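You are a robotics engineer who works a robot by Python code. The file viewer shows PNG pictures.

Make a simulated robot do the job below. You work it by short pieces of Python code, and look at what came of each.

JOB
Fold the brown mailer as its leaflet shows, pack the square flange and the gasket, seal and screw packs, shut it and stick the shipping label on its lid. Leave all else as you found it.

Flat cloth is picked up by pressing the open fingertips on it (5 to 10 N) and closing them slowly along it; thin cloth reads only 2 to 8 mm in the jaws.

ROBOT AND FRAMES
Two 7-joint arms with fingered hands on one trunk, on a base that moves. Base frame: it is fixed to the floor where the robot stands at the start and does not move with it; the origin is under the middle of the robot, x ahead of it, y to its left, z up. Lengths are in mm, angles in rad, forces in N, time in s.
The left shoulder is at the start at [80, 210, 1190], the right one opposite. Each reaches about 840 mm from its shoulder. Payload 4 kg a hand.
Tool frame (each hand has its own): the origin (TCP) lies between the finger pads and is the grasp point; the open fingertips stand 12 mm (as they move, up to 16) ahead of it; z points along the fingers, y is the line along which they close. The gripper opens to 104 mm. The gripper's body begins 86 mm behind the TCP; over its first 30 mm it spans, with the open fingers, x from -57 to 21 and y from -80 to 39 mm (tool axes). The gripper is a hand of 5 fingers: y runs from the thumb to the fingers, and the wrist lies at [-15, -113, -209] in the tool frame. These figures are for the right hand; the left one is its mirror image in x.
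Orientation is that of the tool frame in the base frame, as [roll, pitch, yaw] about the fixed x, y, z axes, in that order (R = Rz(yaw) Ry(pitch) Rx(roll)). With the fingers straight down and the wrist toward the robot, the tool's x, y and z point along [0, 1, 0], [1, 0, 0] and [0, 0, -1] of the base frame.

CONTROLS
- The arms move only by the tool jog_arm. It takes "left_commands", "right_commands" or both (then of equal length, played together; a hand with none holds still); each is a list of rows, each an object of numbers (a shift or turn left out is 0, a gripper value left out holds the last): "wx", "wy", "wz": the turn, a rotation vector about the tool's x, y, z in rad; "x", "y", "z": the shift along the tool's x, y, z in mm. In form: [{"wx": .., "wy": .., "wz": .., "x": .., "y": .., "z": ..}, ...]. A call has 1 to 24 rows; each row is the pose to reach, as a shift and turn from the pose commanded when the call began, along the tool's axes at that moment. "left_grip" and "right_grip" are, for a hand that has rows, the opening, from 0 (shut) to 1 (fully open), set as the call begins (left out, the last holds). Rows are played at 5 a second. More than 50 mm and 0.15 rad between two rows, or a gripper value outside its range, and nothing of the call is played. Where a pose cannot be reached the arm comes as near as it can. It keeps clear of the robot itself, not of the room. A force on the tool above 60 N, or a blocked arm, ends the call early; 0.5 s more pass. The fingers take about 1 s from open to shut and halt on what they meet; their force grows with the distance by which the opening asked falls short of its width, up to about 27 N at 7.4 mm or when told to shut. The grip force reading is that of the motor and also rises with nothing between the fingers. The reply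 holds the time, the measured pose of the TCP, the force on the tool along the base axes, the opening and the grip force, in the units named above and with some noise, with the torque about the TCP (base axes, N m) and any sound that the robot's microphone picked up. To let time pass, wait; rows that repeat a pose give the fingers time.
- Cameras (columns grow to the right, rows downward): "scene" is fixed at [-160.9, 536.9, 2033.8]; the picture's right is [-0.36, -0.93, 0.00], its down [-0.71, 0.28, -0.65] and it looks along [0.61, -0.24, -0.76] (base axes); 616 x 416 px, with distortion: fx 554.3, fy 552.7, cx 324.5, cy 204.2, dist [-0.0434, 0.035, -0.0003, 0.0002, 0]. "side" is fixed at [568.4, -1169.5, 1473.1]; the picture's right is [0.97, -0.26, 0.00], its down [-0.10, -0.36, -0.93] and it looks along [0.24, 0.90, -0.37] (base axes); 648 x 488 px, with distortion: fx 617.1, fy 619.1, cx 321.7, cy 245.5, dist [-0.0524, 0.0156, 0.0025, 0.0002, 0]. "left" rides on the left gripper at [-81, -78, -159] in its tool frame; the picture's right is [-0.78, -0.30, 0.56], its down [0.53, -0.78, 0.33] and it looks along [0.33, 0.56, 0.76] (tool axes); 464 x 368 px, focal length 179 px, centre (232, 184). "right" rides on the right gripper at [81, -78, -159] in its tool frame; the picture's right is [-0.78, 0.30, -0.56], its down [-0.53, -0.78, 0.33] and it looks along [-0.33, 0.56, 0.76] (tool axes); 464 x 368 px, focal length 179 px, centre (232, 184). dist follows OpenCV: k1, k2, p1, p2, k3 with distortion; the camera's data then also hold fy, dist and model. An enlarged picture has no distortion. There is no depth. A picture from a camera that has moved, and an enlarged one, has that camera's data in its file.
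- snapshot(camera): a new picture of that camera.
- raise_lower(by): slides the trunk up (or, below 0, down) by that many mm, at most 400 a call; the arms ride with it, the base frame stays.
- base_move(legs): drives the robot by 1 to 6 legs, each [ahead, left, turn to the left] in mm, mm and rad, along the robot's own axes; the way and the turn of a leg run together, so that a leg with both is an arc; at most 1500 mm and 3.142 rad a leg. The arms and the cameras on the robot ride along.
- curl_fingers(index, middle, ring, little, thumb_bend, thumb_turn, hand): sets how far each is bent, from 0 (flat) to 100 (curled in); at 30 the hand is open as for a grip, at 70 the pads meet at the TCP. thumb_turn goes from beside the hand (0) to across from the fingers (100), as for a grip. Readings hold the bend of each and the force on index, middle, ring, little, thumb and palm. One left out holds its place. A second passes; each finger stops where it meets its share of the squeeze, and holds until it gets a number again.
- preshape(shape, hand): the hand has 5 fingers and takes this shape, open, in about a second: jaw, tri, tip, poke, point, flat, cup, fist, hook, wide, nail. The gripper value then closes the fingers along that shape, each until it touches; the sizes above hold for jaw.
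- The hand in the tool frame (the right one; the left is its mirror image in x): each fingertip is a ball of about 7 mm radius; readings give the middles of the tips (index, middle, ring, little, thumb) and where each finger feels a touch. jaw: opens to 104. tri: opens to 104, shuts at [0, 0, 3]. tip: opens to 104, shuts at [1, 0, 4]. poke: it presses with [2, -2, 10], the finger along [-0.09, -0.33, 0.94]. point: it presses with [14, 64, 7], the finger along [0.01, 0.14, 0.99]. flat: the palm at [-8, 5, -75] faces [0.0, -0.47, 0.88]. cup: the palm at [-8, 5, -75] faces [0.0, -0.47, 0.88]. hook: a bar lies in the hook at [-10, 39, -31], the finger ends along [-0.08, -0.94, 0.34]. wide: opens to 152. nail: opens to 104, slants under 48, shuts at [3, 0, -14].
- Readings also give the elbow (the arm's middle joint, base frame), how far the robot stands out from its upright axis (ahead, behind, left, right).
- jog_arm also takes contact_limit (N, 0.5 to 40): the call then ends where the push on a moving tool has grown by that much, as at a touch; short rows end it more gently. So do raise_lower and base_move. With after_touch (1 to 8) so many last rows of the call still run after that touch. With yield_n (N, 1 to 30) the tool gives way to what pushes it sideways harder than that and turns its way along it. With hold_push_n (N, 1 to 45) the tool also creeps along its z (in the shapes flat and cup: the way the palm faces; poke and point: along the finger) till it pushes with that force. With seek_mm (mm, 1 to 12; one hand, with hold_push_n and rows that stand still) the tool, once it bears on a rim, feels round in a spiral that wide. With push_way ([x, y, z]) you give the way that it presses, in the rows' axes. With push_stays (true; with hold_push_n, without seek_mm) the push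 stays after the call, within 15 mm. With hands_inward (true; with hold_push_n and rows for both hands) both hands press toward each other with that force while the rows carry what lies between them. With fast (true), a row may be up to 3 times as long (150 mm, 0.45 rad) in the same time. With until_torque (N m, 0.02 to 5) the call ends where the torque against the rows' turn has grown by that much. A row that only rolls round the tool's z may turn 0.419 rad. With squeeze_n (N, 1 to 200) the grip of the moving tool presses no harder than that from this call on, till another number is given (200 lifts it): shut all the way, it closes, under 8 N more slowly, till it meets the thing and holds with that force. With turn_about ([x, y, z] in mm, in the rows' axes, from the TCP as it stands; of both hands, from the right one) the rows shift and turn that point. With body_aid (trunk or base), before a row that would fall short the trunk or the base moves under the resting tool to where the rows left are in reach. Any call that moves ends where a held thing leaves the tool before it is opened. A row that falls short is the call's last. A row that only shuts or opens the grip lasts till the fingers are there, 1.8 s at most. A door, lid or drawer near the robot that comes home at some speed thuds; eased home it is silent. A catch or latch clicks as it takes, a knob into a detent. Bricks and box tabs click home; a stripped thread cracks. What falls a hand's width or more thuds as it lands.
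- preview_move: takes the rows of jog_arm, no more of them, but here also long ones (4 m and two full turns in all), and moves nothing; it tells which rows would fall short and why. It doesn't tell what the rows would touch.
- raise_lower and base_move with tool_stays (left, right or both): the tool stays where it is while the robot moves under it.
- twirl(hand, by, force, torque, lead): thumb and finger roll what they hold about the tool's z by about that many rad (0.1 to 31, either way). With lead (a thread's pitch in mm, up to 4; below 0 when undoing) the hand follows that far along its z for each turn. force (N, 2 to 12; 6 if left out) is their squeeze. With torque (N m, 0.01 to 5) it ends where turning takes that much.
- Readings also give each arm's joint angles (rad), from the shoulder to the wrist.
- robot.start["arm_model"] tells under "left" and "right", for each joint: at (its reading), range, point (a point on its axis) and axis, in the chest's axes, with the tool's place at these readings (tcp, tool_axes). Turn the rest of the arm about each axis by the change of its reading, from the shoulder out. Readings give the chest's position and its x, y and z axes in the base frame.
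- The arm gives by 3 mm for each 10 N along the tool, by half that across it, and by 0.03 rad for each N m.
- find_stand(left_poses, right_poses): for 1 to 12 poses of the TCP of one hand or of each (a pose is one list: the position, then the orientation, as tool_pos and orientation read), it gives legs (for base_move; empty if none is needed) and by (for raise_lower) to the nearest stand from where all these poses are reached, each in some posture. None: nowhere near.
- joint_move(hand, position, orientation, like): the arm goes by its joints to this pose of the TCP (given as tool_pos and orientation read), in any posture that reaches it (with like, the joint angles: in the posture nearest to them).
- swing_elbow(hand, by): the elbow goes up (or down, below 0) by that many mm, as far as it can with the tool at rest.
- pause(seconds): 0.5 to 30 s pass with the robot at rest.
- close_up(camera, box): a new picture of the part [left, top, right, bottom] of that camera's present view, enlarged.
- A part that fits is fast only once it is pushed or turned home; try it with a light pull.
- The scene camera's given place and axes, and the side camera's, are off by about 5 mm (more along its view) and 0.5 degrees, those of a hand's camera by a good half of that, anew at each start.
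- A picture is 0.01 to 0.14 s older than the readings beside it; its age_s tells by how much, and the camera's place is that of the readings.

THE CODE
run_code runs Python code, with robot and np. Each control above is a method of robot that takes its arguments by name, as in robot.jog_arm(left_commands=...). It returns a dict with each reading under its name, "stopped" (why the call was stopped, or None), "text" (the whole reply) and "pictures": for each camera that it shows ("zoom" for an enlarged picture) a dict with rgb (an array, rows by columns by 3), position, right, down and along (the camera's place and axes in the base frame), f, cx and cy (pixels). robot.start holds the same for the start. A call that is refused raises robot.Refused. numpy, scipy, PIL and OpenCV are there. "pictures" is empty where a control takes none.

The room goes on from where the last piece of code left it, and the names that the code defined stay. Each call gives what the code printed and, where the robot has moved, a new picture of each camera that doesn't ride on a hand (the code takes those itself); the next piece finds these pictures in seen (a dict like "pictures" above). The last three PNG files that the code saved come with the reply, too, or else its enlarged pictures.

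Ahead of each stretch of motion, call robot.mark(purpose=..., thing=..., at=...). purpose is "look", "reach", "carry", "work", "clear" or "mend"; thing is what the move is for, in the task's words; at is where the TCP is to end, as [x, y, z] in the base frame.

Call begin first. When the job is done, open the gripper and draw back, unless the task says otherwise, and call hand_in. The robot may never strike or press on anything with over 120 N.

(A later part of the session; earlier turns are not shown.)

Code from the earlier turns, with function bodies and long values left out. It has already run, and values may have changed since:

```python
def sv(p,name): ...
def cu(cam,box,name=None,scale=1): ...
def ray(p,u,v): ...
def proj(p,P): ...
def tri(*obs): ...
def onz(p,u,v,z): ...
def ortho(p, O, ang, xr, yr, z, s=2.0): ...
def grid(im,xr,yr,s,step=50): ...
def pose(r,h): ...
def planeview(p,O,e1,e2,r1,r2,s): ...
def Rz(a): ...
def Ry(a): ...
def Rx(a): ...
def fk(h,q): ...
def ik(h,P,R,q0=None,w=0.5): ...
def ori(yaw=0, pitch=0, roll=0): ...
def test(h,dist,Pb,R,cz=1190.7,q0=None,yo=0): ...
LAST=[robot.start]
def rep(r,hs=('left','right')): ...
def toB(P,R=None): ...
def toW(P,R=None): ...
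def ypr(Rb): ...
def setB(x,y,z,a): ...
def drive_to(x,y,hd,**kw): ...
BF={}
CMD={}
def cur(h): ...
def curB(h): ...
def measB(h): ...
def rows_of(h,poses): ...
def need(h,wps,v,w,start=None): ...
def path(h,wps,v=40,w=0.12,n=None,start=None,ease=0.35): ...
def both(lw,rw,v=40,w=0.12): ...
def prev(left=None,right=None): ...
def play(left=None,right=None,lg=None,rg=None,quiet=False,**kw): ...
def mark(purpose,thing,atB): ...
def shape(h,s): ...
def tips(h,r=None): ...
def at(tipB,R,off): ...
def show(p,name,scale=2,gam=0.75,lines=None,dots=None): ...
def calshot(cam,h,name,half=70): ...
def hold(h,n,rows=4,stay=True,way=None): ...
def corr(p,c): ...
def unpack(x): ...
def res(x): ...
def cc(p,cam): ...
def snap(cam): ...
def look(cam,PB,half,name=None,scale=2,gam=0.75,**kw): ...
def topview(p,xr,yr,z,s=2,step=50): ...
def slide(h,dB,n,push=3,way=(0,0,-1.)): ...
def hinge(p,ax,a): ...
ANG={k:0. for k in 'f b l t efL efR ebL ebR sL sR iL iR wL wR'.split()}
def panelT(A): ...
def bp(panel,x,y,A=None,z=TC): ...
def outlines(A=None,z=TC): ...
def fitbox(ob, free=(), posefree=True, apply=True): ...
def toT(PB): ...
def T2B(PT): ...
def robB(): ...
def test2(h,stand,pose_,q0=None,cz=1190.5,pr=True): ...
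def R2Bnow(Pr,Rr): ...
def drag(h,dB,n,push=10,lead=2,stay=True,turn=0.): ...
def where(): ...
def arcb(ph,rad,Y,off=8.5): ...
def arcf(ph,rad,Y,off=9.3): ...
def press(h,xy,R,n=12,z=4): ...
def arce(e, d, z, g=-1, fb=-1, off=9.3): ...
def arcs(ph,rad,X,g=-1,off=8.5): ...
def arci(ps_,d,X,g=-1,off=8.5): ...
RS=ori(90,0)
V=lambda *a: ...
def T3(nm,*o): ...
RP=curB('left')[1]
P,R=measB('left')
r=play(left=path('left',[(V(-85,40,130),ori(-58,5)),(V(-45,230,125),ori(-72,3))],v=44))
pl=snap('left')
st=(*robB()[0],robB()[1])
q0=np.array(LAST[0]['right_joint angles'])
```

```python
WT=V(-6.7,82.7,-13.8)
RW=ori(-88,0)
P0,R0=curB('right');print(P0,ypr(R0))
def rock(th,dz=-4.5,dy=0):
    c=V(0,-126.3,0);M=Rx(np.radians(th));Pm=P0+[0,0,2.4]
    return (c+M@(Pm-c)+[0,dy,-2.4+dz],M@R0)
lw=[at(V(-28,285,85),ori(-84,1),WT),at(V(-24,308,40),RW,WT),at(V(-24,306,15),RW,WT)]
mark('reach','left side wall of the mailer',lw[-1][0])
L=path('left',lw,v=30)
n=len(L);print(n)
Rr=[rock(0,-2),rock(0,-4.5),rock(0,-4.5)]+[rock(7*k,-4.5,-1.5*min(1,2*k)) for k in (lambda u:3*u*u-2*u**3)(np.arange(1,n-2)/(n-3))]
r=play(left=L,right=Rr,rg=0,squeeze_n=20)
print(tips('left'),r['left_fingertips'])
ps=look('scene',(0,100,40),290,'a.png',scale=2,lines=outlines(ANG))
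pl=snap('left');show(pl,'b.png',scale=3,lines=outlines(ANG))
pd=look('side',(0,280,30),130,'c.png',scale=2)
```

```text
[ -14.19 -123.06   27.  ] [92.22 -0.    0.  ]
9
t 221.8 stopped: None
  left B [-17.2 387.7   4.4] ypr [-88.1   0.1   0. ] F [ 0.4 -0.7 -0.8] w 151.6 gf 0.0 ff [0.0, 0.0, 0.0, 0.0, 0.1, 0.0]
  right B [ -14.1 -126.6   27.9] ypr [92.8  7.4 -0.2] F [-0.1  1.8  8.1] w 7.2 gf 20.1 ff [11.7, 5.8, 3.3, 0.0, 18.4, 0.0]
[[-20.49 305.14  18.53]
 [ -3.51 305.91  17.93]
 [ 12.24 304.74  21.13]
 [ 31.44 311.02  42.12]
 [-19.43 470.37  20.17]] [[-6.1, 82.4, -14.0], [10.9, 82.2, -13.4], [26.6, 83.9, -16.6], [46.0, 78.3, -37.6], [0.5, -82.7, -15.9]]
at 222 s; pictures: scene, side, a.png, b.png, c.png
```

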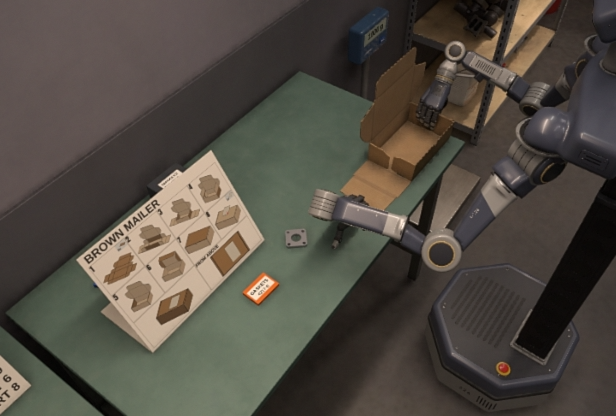

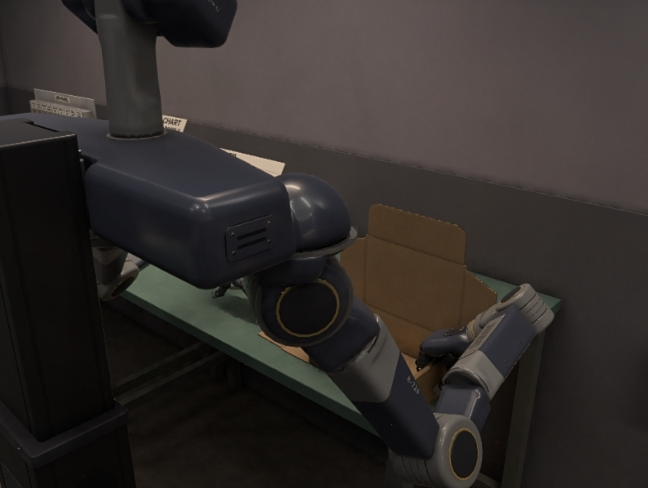

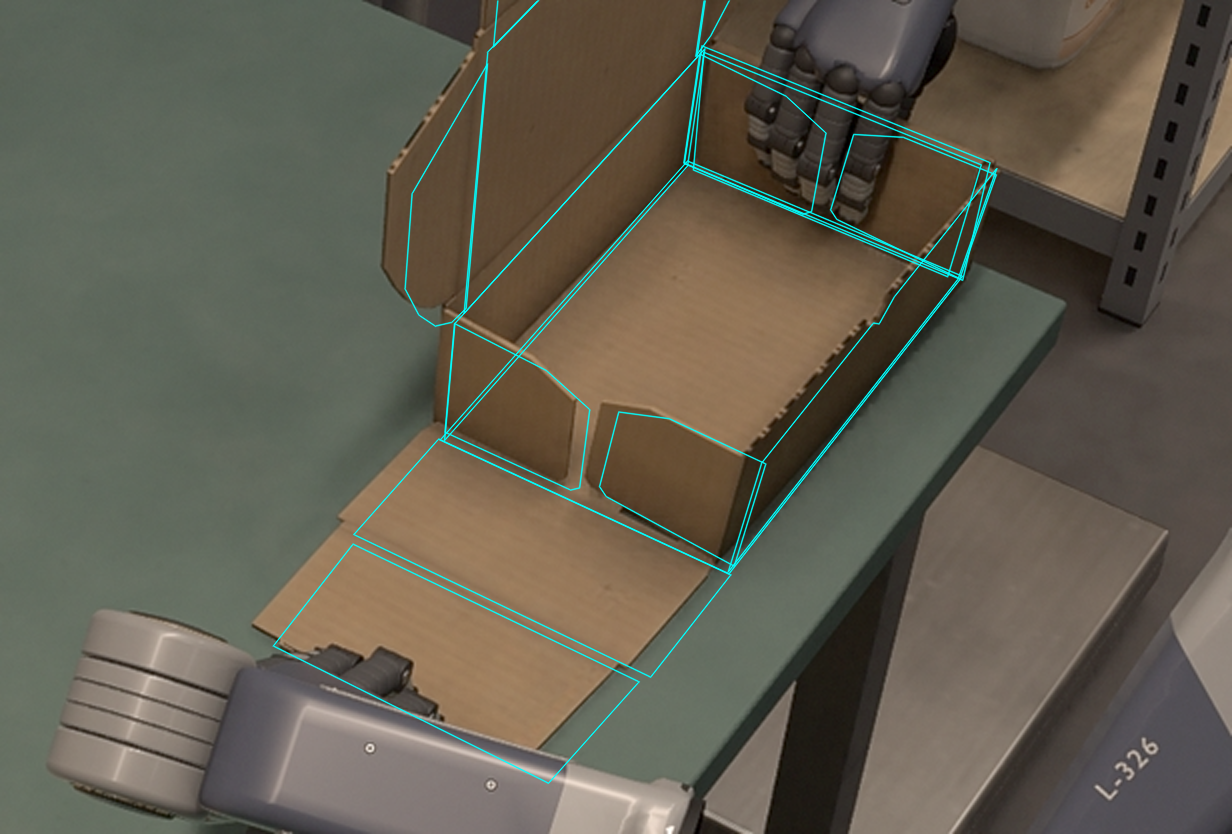

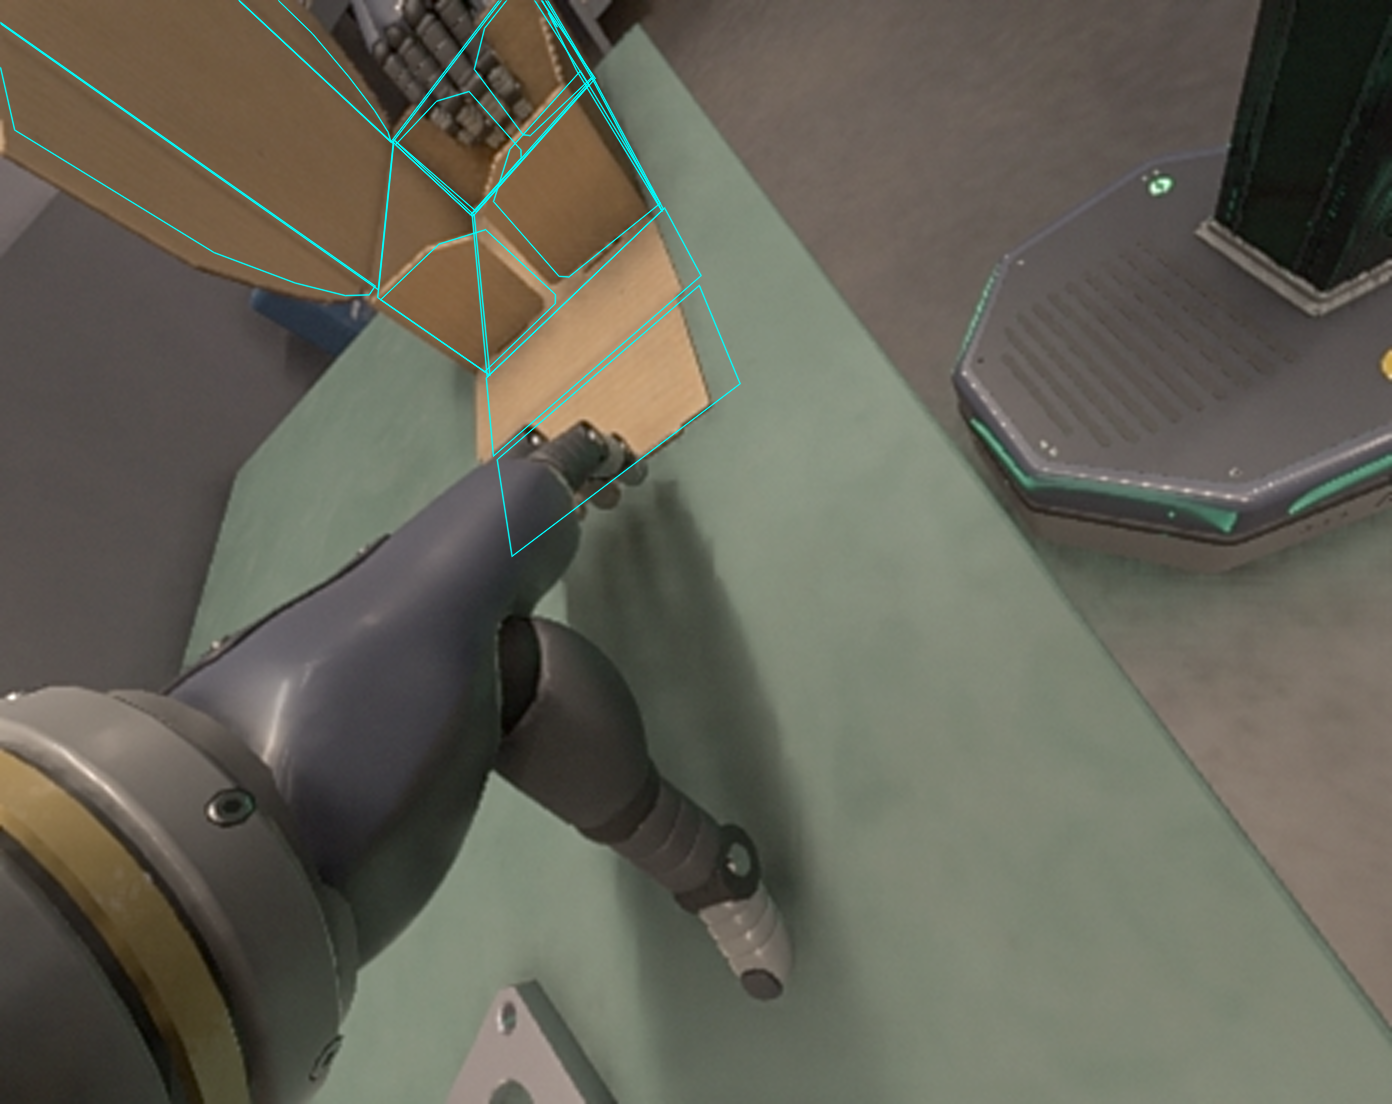

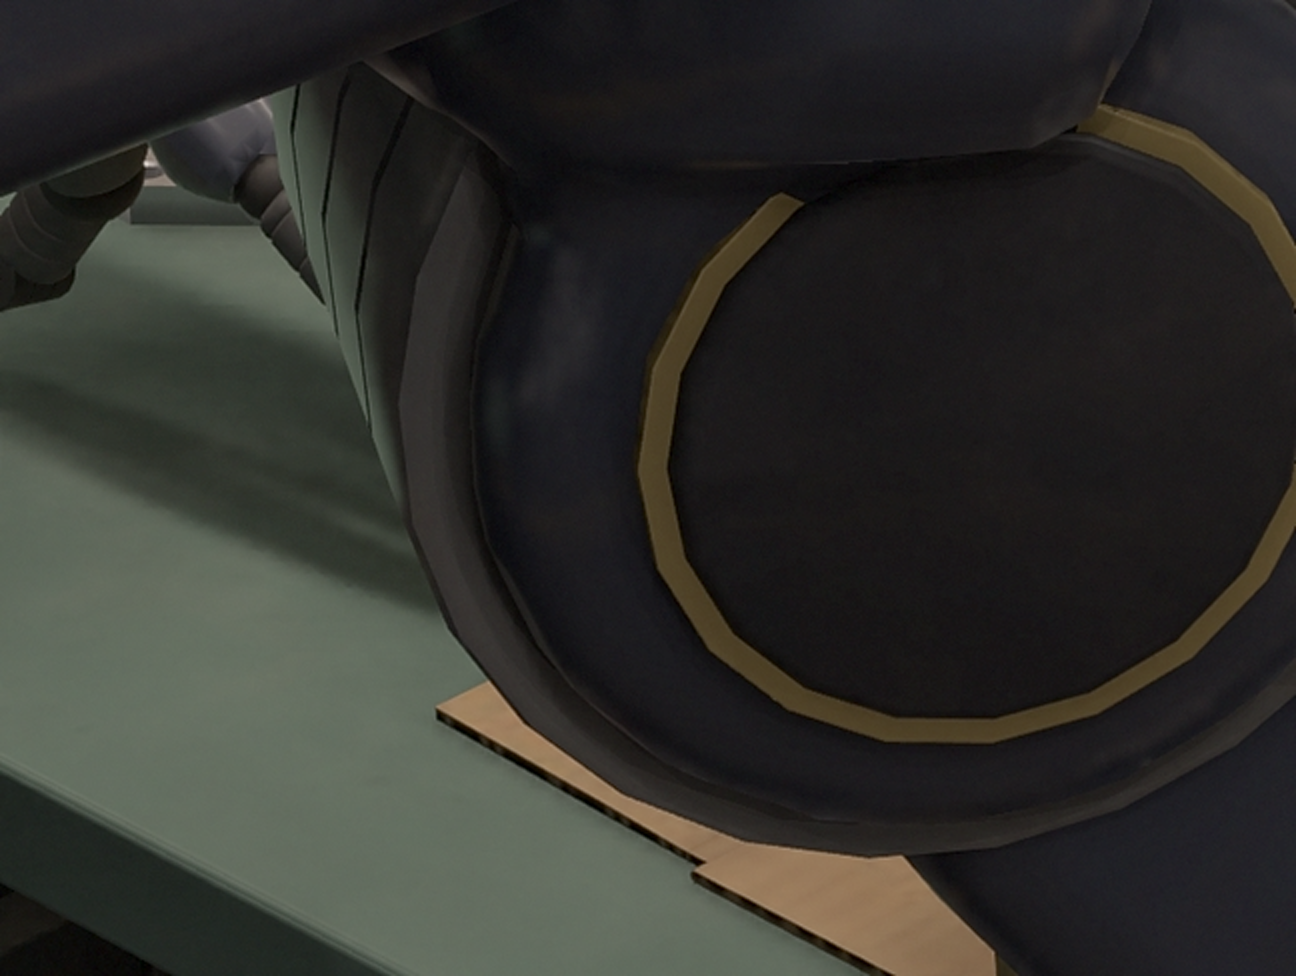

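```python
P1,R1=curB('right');print(P1,ypr(R1))
mark('mend','mailer',P1+[0,-3,-3])
u=np.arange(1,8)/7;u=3*u*u-2*u**3
Rr=[(P1+[0,0,-2],R1),(P1+[0,0,-4],R1)]+[(P1+[0,-3*k,-4],Rx(np.radians(13*k))@R1) for k in u]
r=play(right=Rr,rg=0,squeeze_n=200)
ps=look('scene',(0,100,40),290,'a.png',scale=2,lines=outlines(ANG))
pl=snap('left');show(pl,'b.png',scale=3,lines=outlines(ANG))
pd=look('side',(0,280,30),130,'c.png',scale=2)
```

```text
[ -14.19 -128.17   22.68] [92.24  6.99 -0.27]
t 224.2 stopped: None
  right B [ -13.  -131.3   25.4] ypr [93.1 20.3 -1.3] F [ 1.8  0.1 13.2] w 7.0 gf 26.6 ff [17.8, 8.1, 5.4, 0.0, 28.8, 0.0]
at 224 s; pictures: scene, side, a.png, b.png, c.png
```

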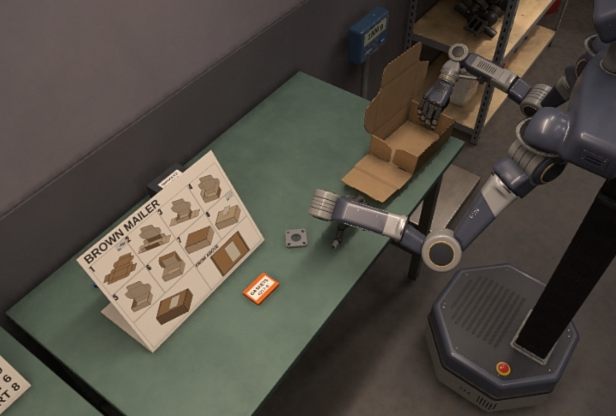

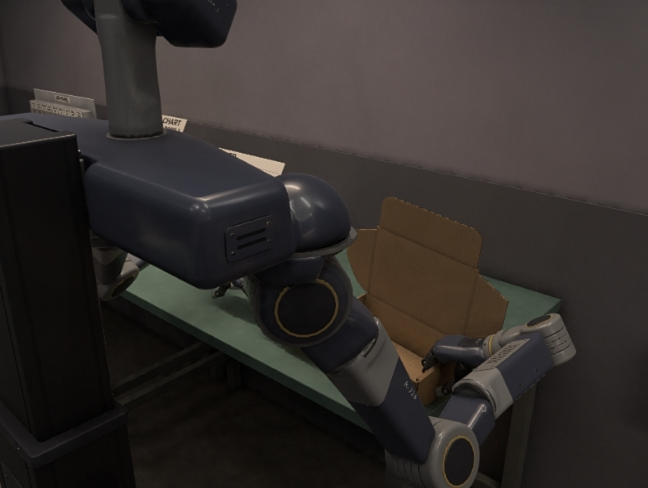

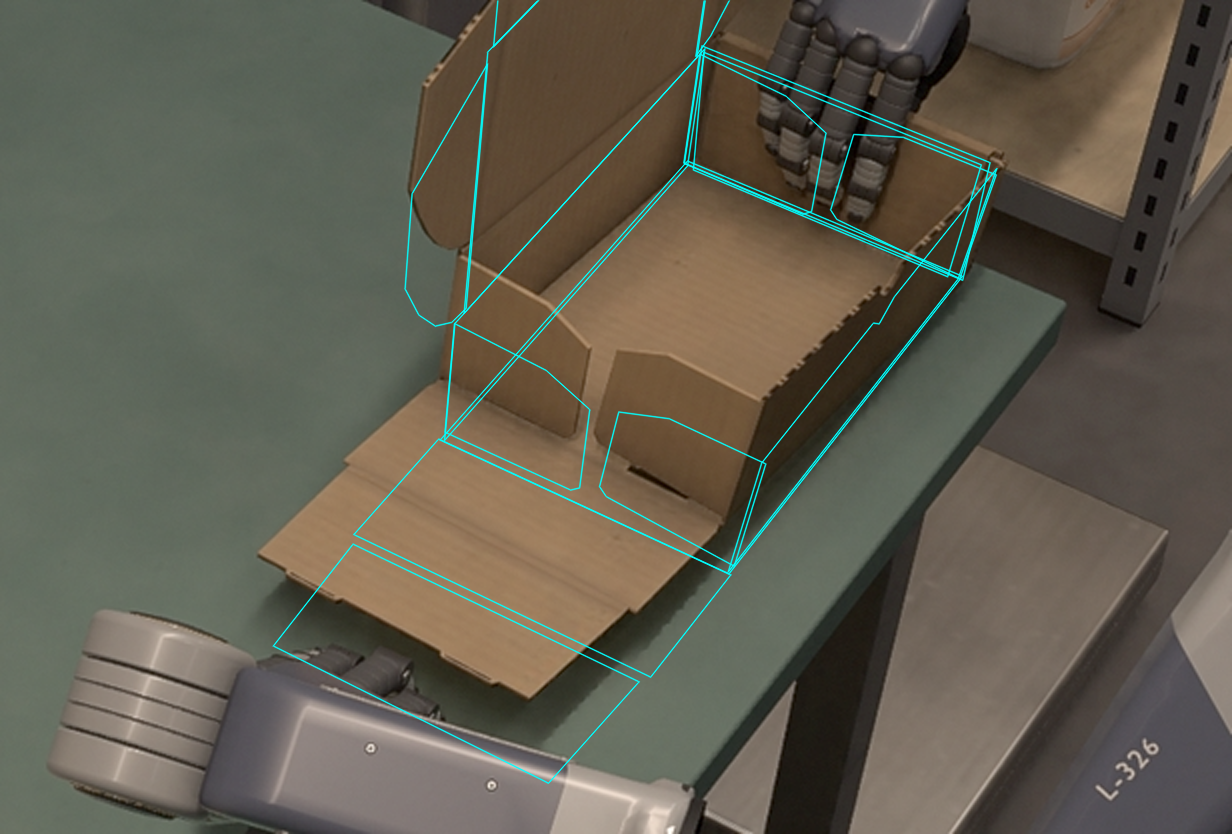

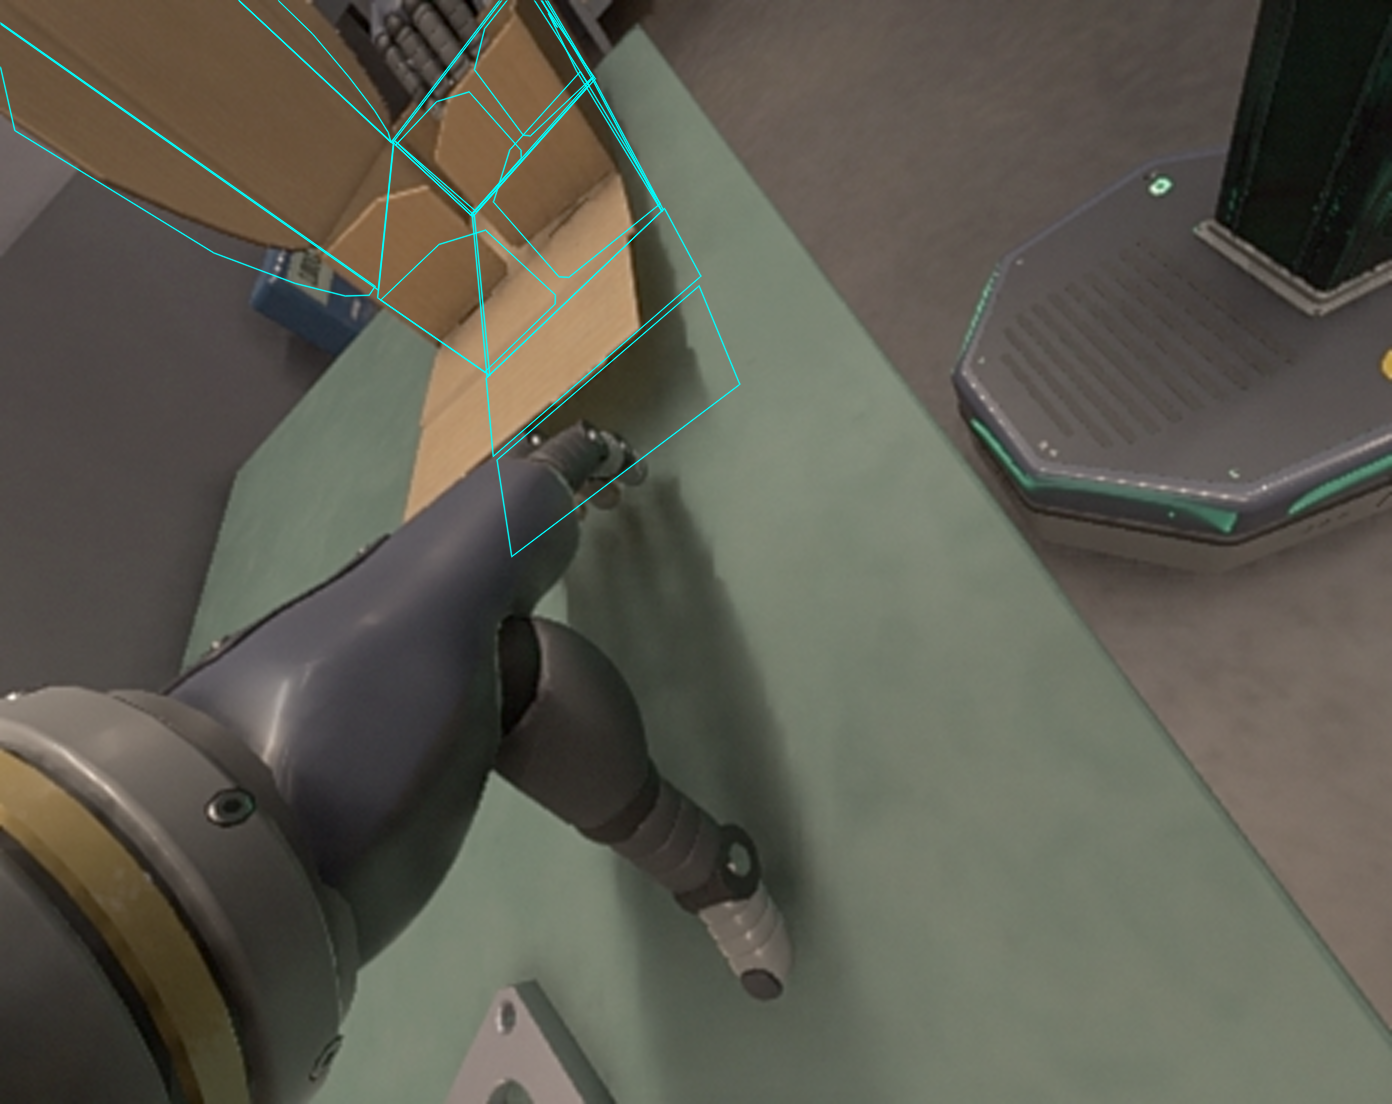

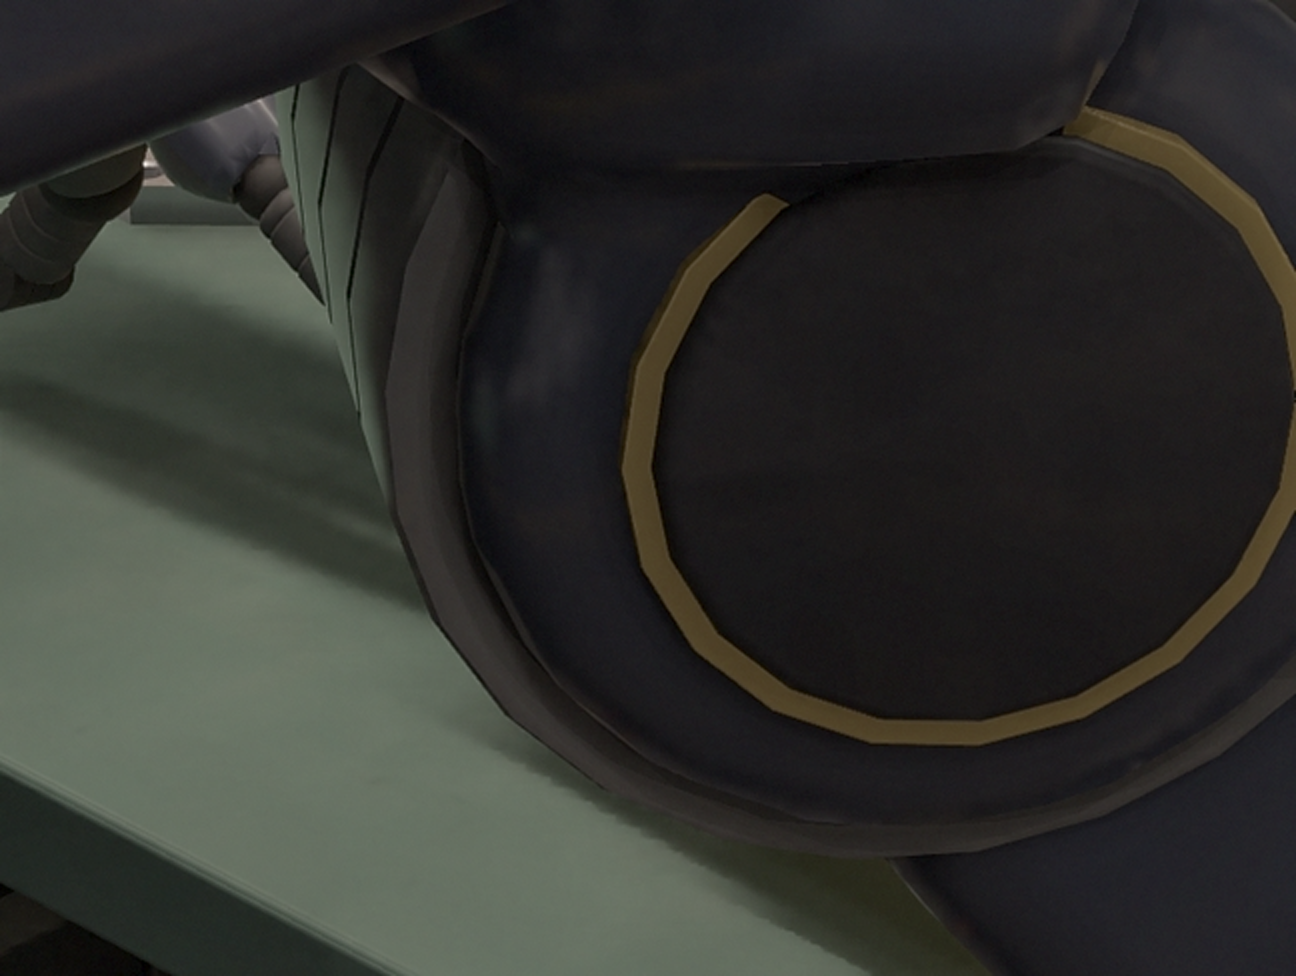

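```python
E1=T3('flap front corner',(ps,2,529,695),(pl,3,640,326))
E2=T3('outer front corner',(ps,2,637,610),(pl,3,627,238))
E3=T3('hinge front',(ps,2,722,523),(pl,3,620,177))
E4=T3('hinge back',(ps,2,440,380),(pl,3,436,344))
print(toB(onz(ps,259/2,554/2,800+E1[2])))
```

```text
flap front corner [-59.7 285.7  55.2] [0.3, 0.3]
outer front corner [-65.9 201.1  40. ] [2.2, 2.2]
hinge front [-70.8 123.6  30.8] [0.1, 0.1]
hinge back [ 82.4 122.4  38.5] [0.7, 0.7]
[ 83.93 281.03  55.15]
at 224 s; pictures: none, as the robot has not moved
```

```python
lw=[at(V(-19,282,19),RW,WT),at(V(-16,263,27),ori(-89,4),WT),at(V(-14,256,46),ori(-90,12),WT)]
mark('reach','left side wall of the mailer',lw[-1][0])
r=play(left=path('left',lw,v=16))
print(tips('left'))
P1,R1=curB('right')
mark('clear','right side wall of the mailer',(-40,-105,130))
Pm=measB('right')[0]
Rr=[(Pm,R1),(Pm+[0,0,1],R1)]+path('right',[(V(-14,-138,75),ori(90,12)),(V(-20,-132,118),ori(80,6)),(V(-45,-100,135),ori(52,2))],v=30,start=(Pm+[0,0,1],R1))
r=play(right=Rr,rg=0.45)
ps=look('scene',(0,60,40),290,'a.png',scale=2)
pl=snap('left');show(pl,'b.png',scale=3)
pr=snap('right');show(pr,'c.png',scale=3)
```

```text
t 226.3 stopped: None
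  left B [ -4.3 333.3  15.6] ypr [-90.4  12.1   0. ] F [-0.  -0.6 -0.8] w 151.9 gf 0.0 ff [0.0, 0.3, 0.0, 0.0, 0.1, 0.0]
[[-10.9  255.68  46.59]
 [  6.1  255.64  45.96]
 [ 21.79 254.55  49.45]
 [ 41.25 264.31  68.81]
 [ -3.26 417.45  13.78]]
t 229.0 stopped: None
  right B [ -44.6 -100.5  137. ] ypr [52.2  2.1 -0.1] F [0.6 0.4 0.3] w 45.1 gf 0.0 ff [0.1, 0.0, 0.1, 0.1, 0.1, 0.0]
at 229 s; pictures: scene, side, a.png, b.png, c.png
```

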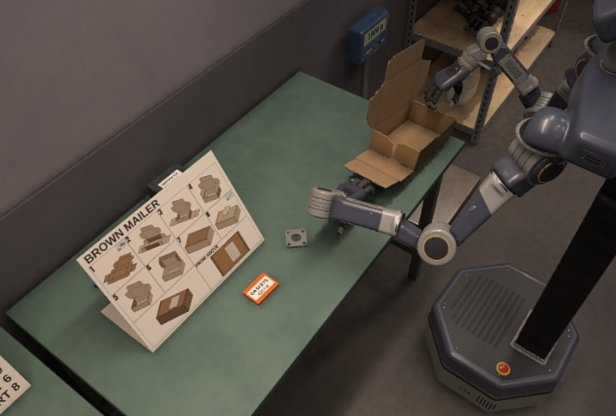

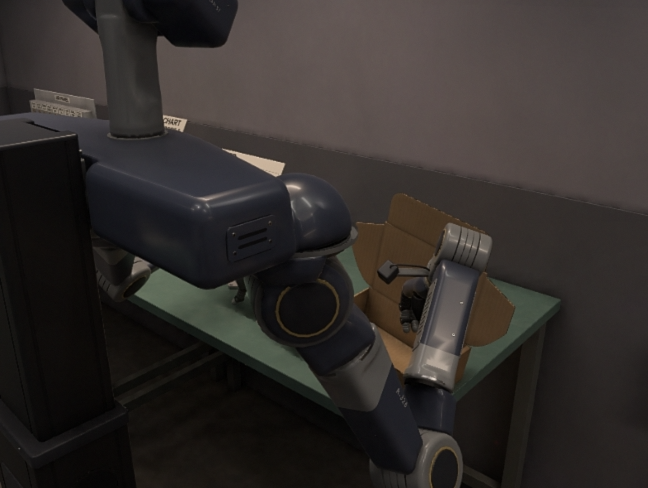

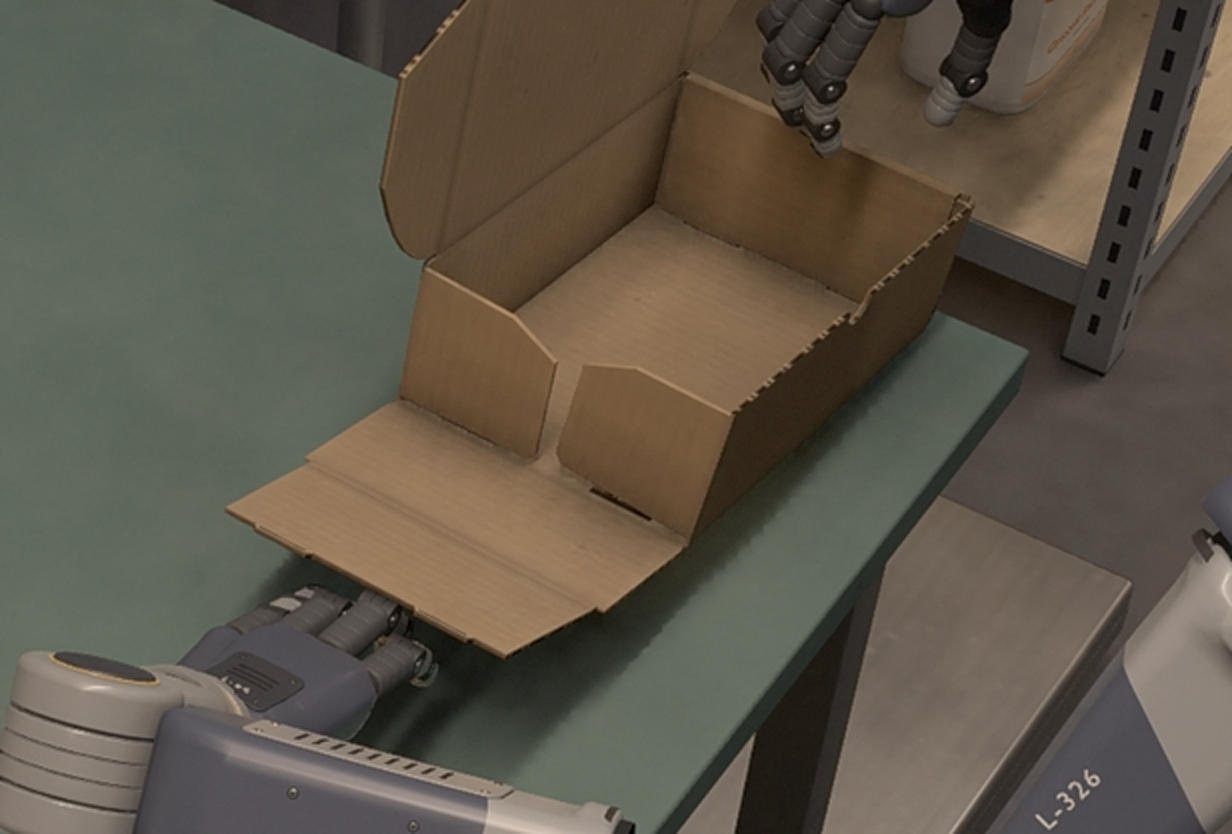

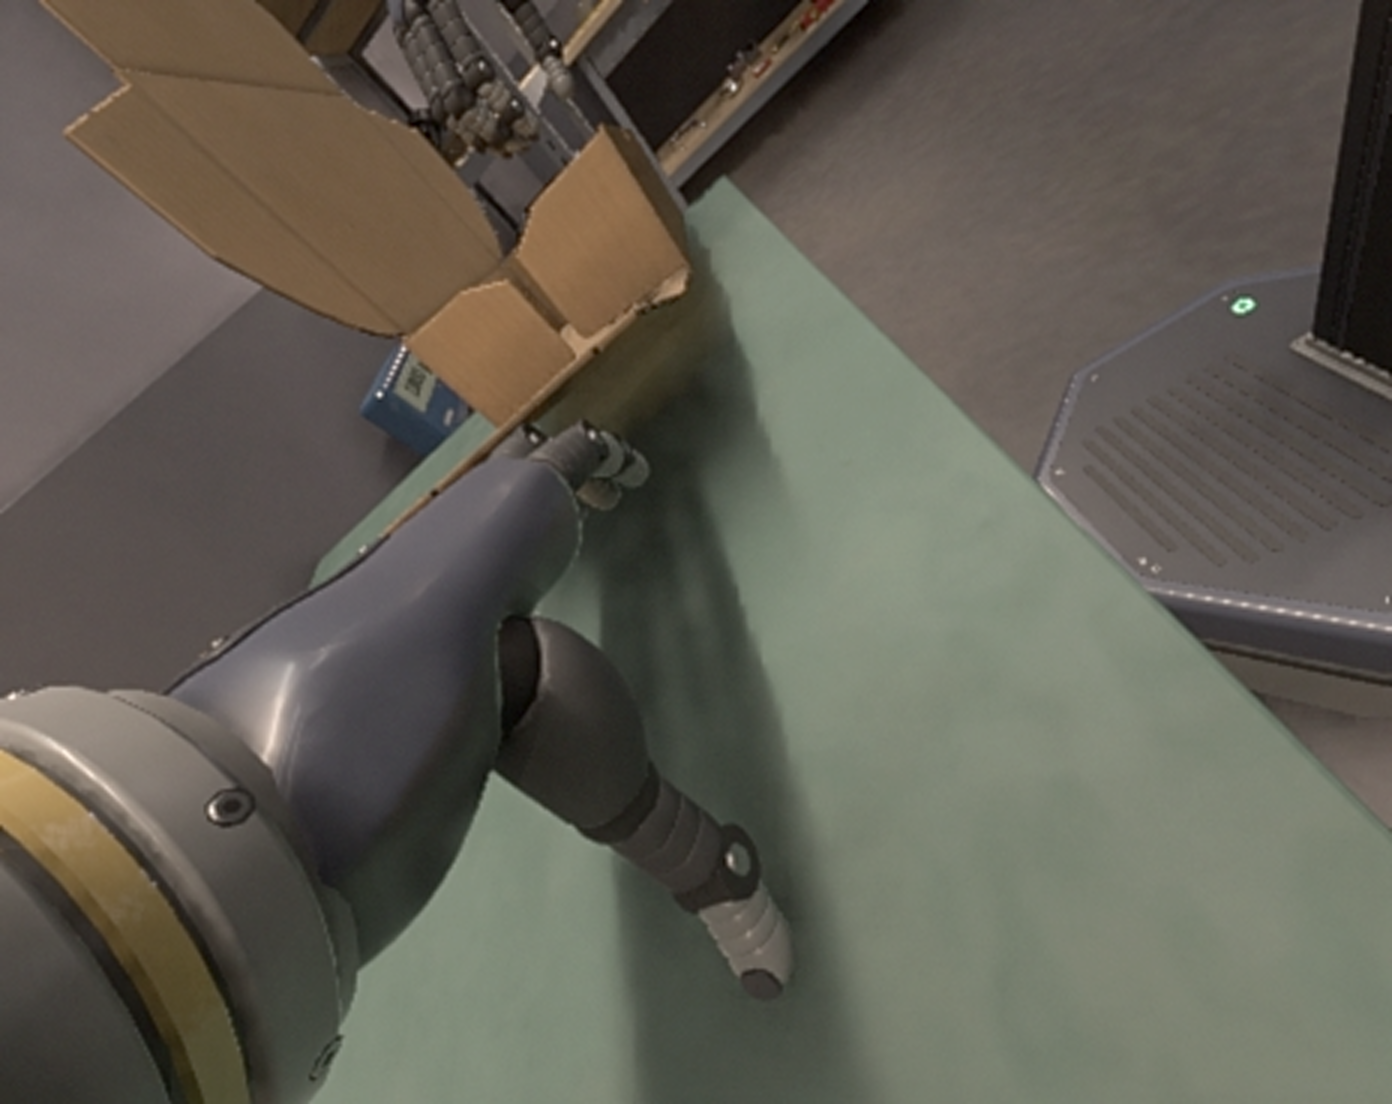

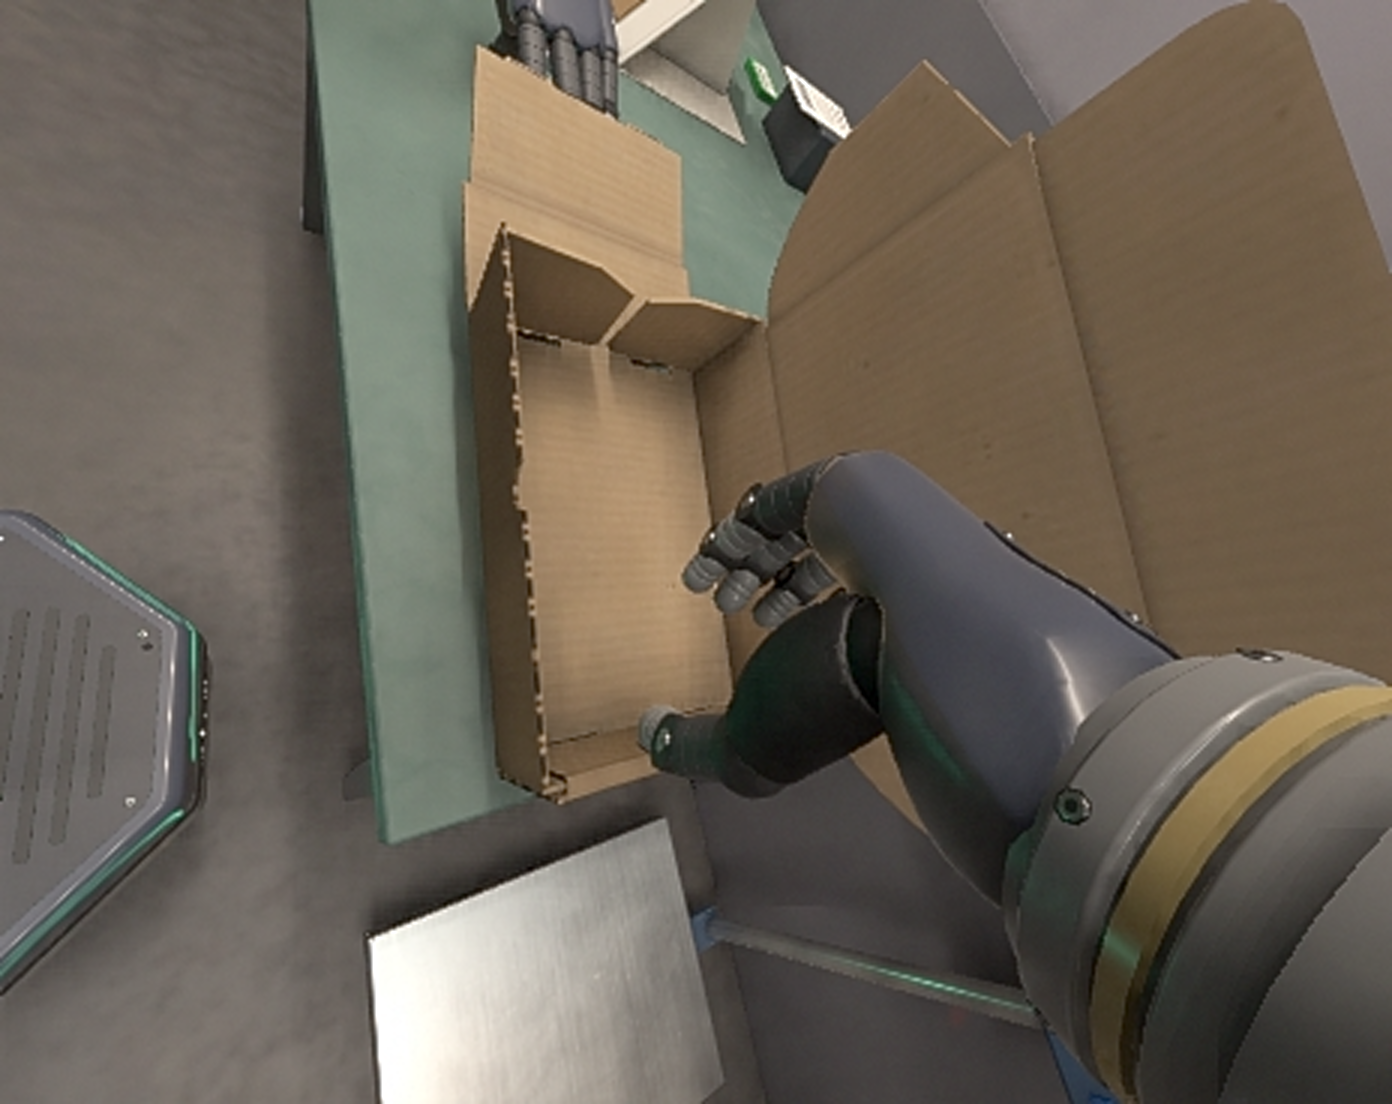

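```python
N_=T3('notch',(ps,2,853,321),(pr,3,519,490));FL=T3('front top L',(ps,2,735,411),(pr,3,505,228));FR=T3('front top R',(ps,2,971,204),(pr,3,546,788))
T3('front bottom R',(ps,2,938,311),(pr,3,500,775));T3('front bottom L',(ps,2,687,546),(pr,3,471,310))
T3('flap front',(ps,2,505,656),(pr,3,477,46));T3('flap back',(ps,2,226,508),(pr,3,680,156));T3('back top L',(ps,2,426,266),(pr,3,765,322));T3('back floor R',(ps,2,656,204),(pr,3,729,705))
```

```text
notch [-80.  -12.9  89.3] [0.6, 0.6]
front top L [-75.1 103.2 119.6] [0.2, 0.2]
front top R [ -86.2 -133.7   77.6] [0.1, 0.1]
front bottom R [ -84.  -126.4   13. ] [0.4, 0.4]
front bottom L [-70.2 121.   47.1] [0.6, 0.6]
flap front [-56.6 270.1  97.5] [0.6, 0.6]
flap back [ 88.5 263.5  98.3] [0.9, 0.9]
back top L [ 88.4  96.  118.7] [0.4, 0.4]
back floor R [  72.6 -126.4    4.8] [1.8, 1.8]
at 229 s; pictures: none, as the robot has not moved
```

```python
O=toW(V(4.3,-4.2,0));setB(O[0],O[1],800.,BF['a']+np.radians(-2.6));where()
print(curB('right')[0],curB('left')[0])
RFW=ori(0,-4)
mark('reach','front wall of the mailer',(-81.5,-25,62))
r=play(right=path('right',[(V(-68,-55,132),ori(22,-2)),(V(-81,-32,108),ori(3,-4)),(V(-81.5,-25,64),RFW)],v=28))
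r=play(right=[(V(-81.5,-25,63),RFW)]*3,rg=0,squeeze_n=200)
print(tips('right'))
WT=V(-6.1,82.4,-14)
lt=at(arcs(28,133,-18,1),ori(-88,14),WT)
mark('work','left side wall of the mailer',lt[0])
L=path('left',[lt],n=6)
Rr=path('right',[(V(-80.5,-20,52),RFW),(V(-78.5,-16,37),RFW)],n=6)
r=play(left=L,right=Rr)
print(tips('left'),tips('right'))
ANG['sL']=32;ANG['f']=90
ps=look('scene',(0,60,40),290,'a.png',scale=2,lines=outlines(ANG))
pl=snap('left');show(pl,'b.png',scale=3,lines=outlines(ANG))
pr=snap('right');show(pr,'c.png',scale=3,lines=outlines(ANG))
```

```text
box in table frame [131.3 139.    0. ] yaw vs table -1.8 corner in B [-127. -143.    0.] robot (array([-499.21,   16.97]), np.float64(-0.464104340141752))
[-44.9  -97.94 135.  ] [-26.93 337.35  15.31]
t 232.3 stopped: None
  right B [-81.5 -25.1  63.7] ypr [ 0.3 -3.9  0.1] F [ 0.5  0.  -0.8] w 45.1 gf 0.0 ff [0.0, 0.0, 0.0, 0.1, 0.0, 0.1]
t 233.4 stopped: None
  right B [-81.3 -24.8  63.2] ypr [ 0.3 -3.9  0.1] F [ 0.5 -0.5 -0.2] w 22.9 gf 0.1 ff [0.0, 0.0, 0.1, 0.0, 0.0, 0.0]
[[ -64.68  -19.04   57.96]
 [ -65.13  -34.94   57.36]
 [ -63.41  -52.44   62.12]
 [ -59.45  -67.54   73.35]
 [-102.21  -25.54   61.23]]
t 236.1 stopped: None
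  left B [-11.8 324.4  22.9] ypr [-88.1  14.    0.2] F [-0.1  1.2  0.1] w 151.8 gf 0.1 ff [0.0, 1.1, 0.0, 0.0, 0.0, 0.0]
  right B [-79.  -16.9  42.9] ypr [ 0.5 -3.6 -0.1] F [-1.2 -1.6  9.3] w 0.3 gf 26.8 ff [14.1, 8.9, 3.5, 0.0, 26.9, 0.1]
[[-15.42 247.63  56.41]
 [  2.13 246.28  55.73]
 [ 17.27 247.91  59.43]
 [ 36.23 259.08  78.53]
 [-14.12 408.41  18.3 ]] [[-76.14 -10.65  38.4 ]
 [-77.36 -28.66  40.62]
 [-79.69 -43.67  43.11]
 [-76.44 -58.63  54.57]
 [-87.88 -15.74  40.65]]
at 236 s; pictures: scene, side, a.png, b.png, c.png
```

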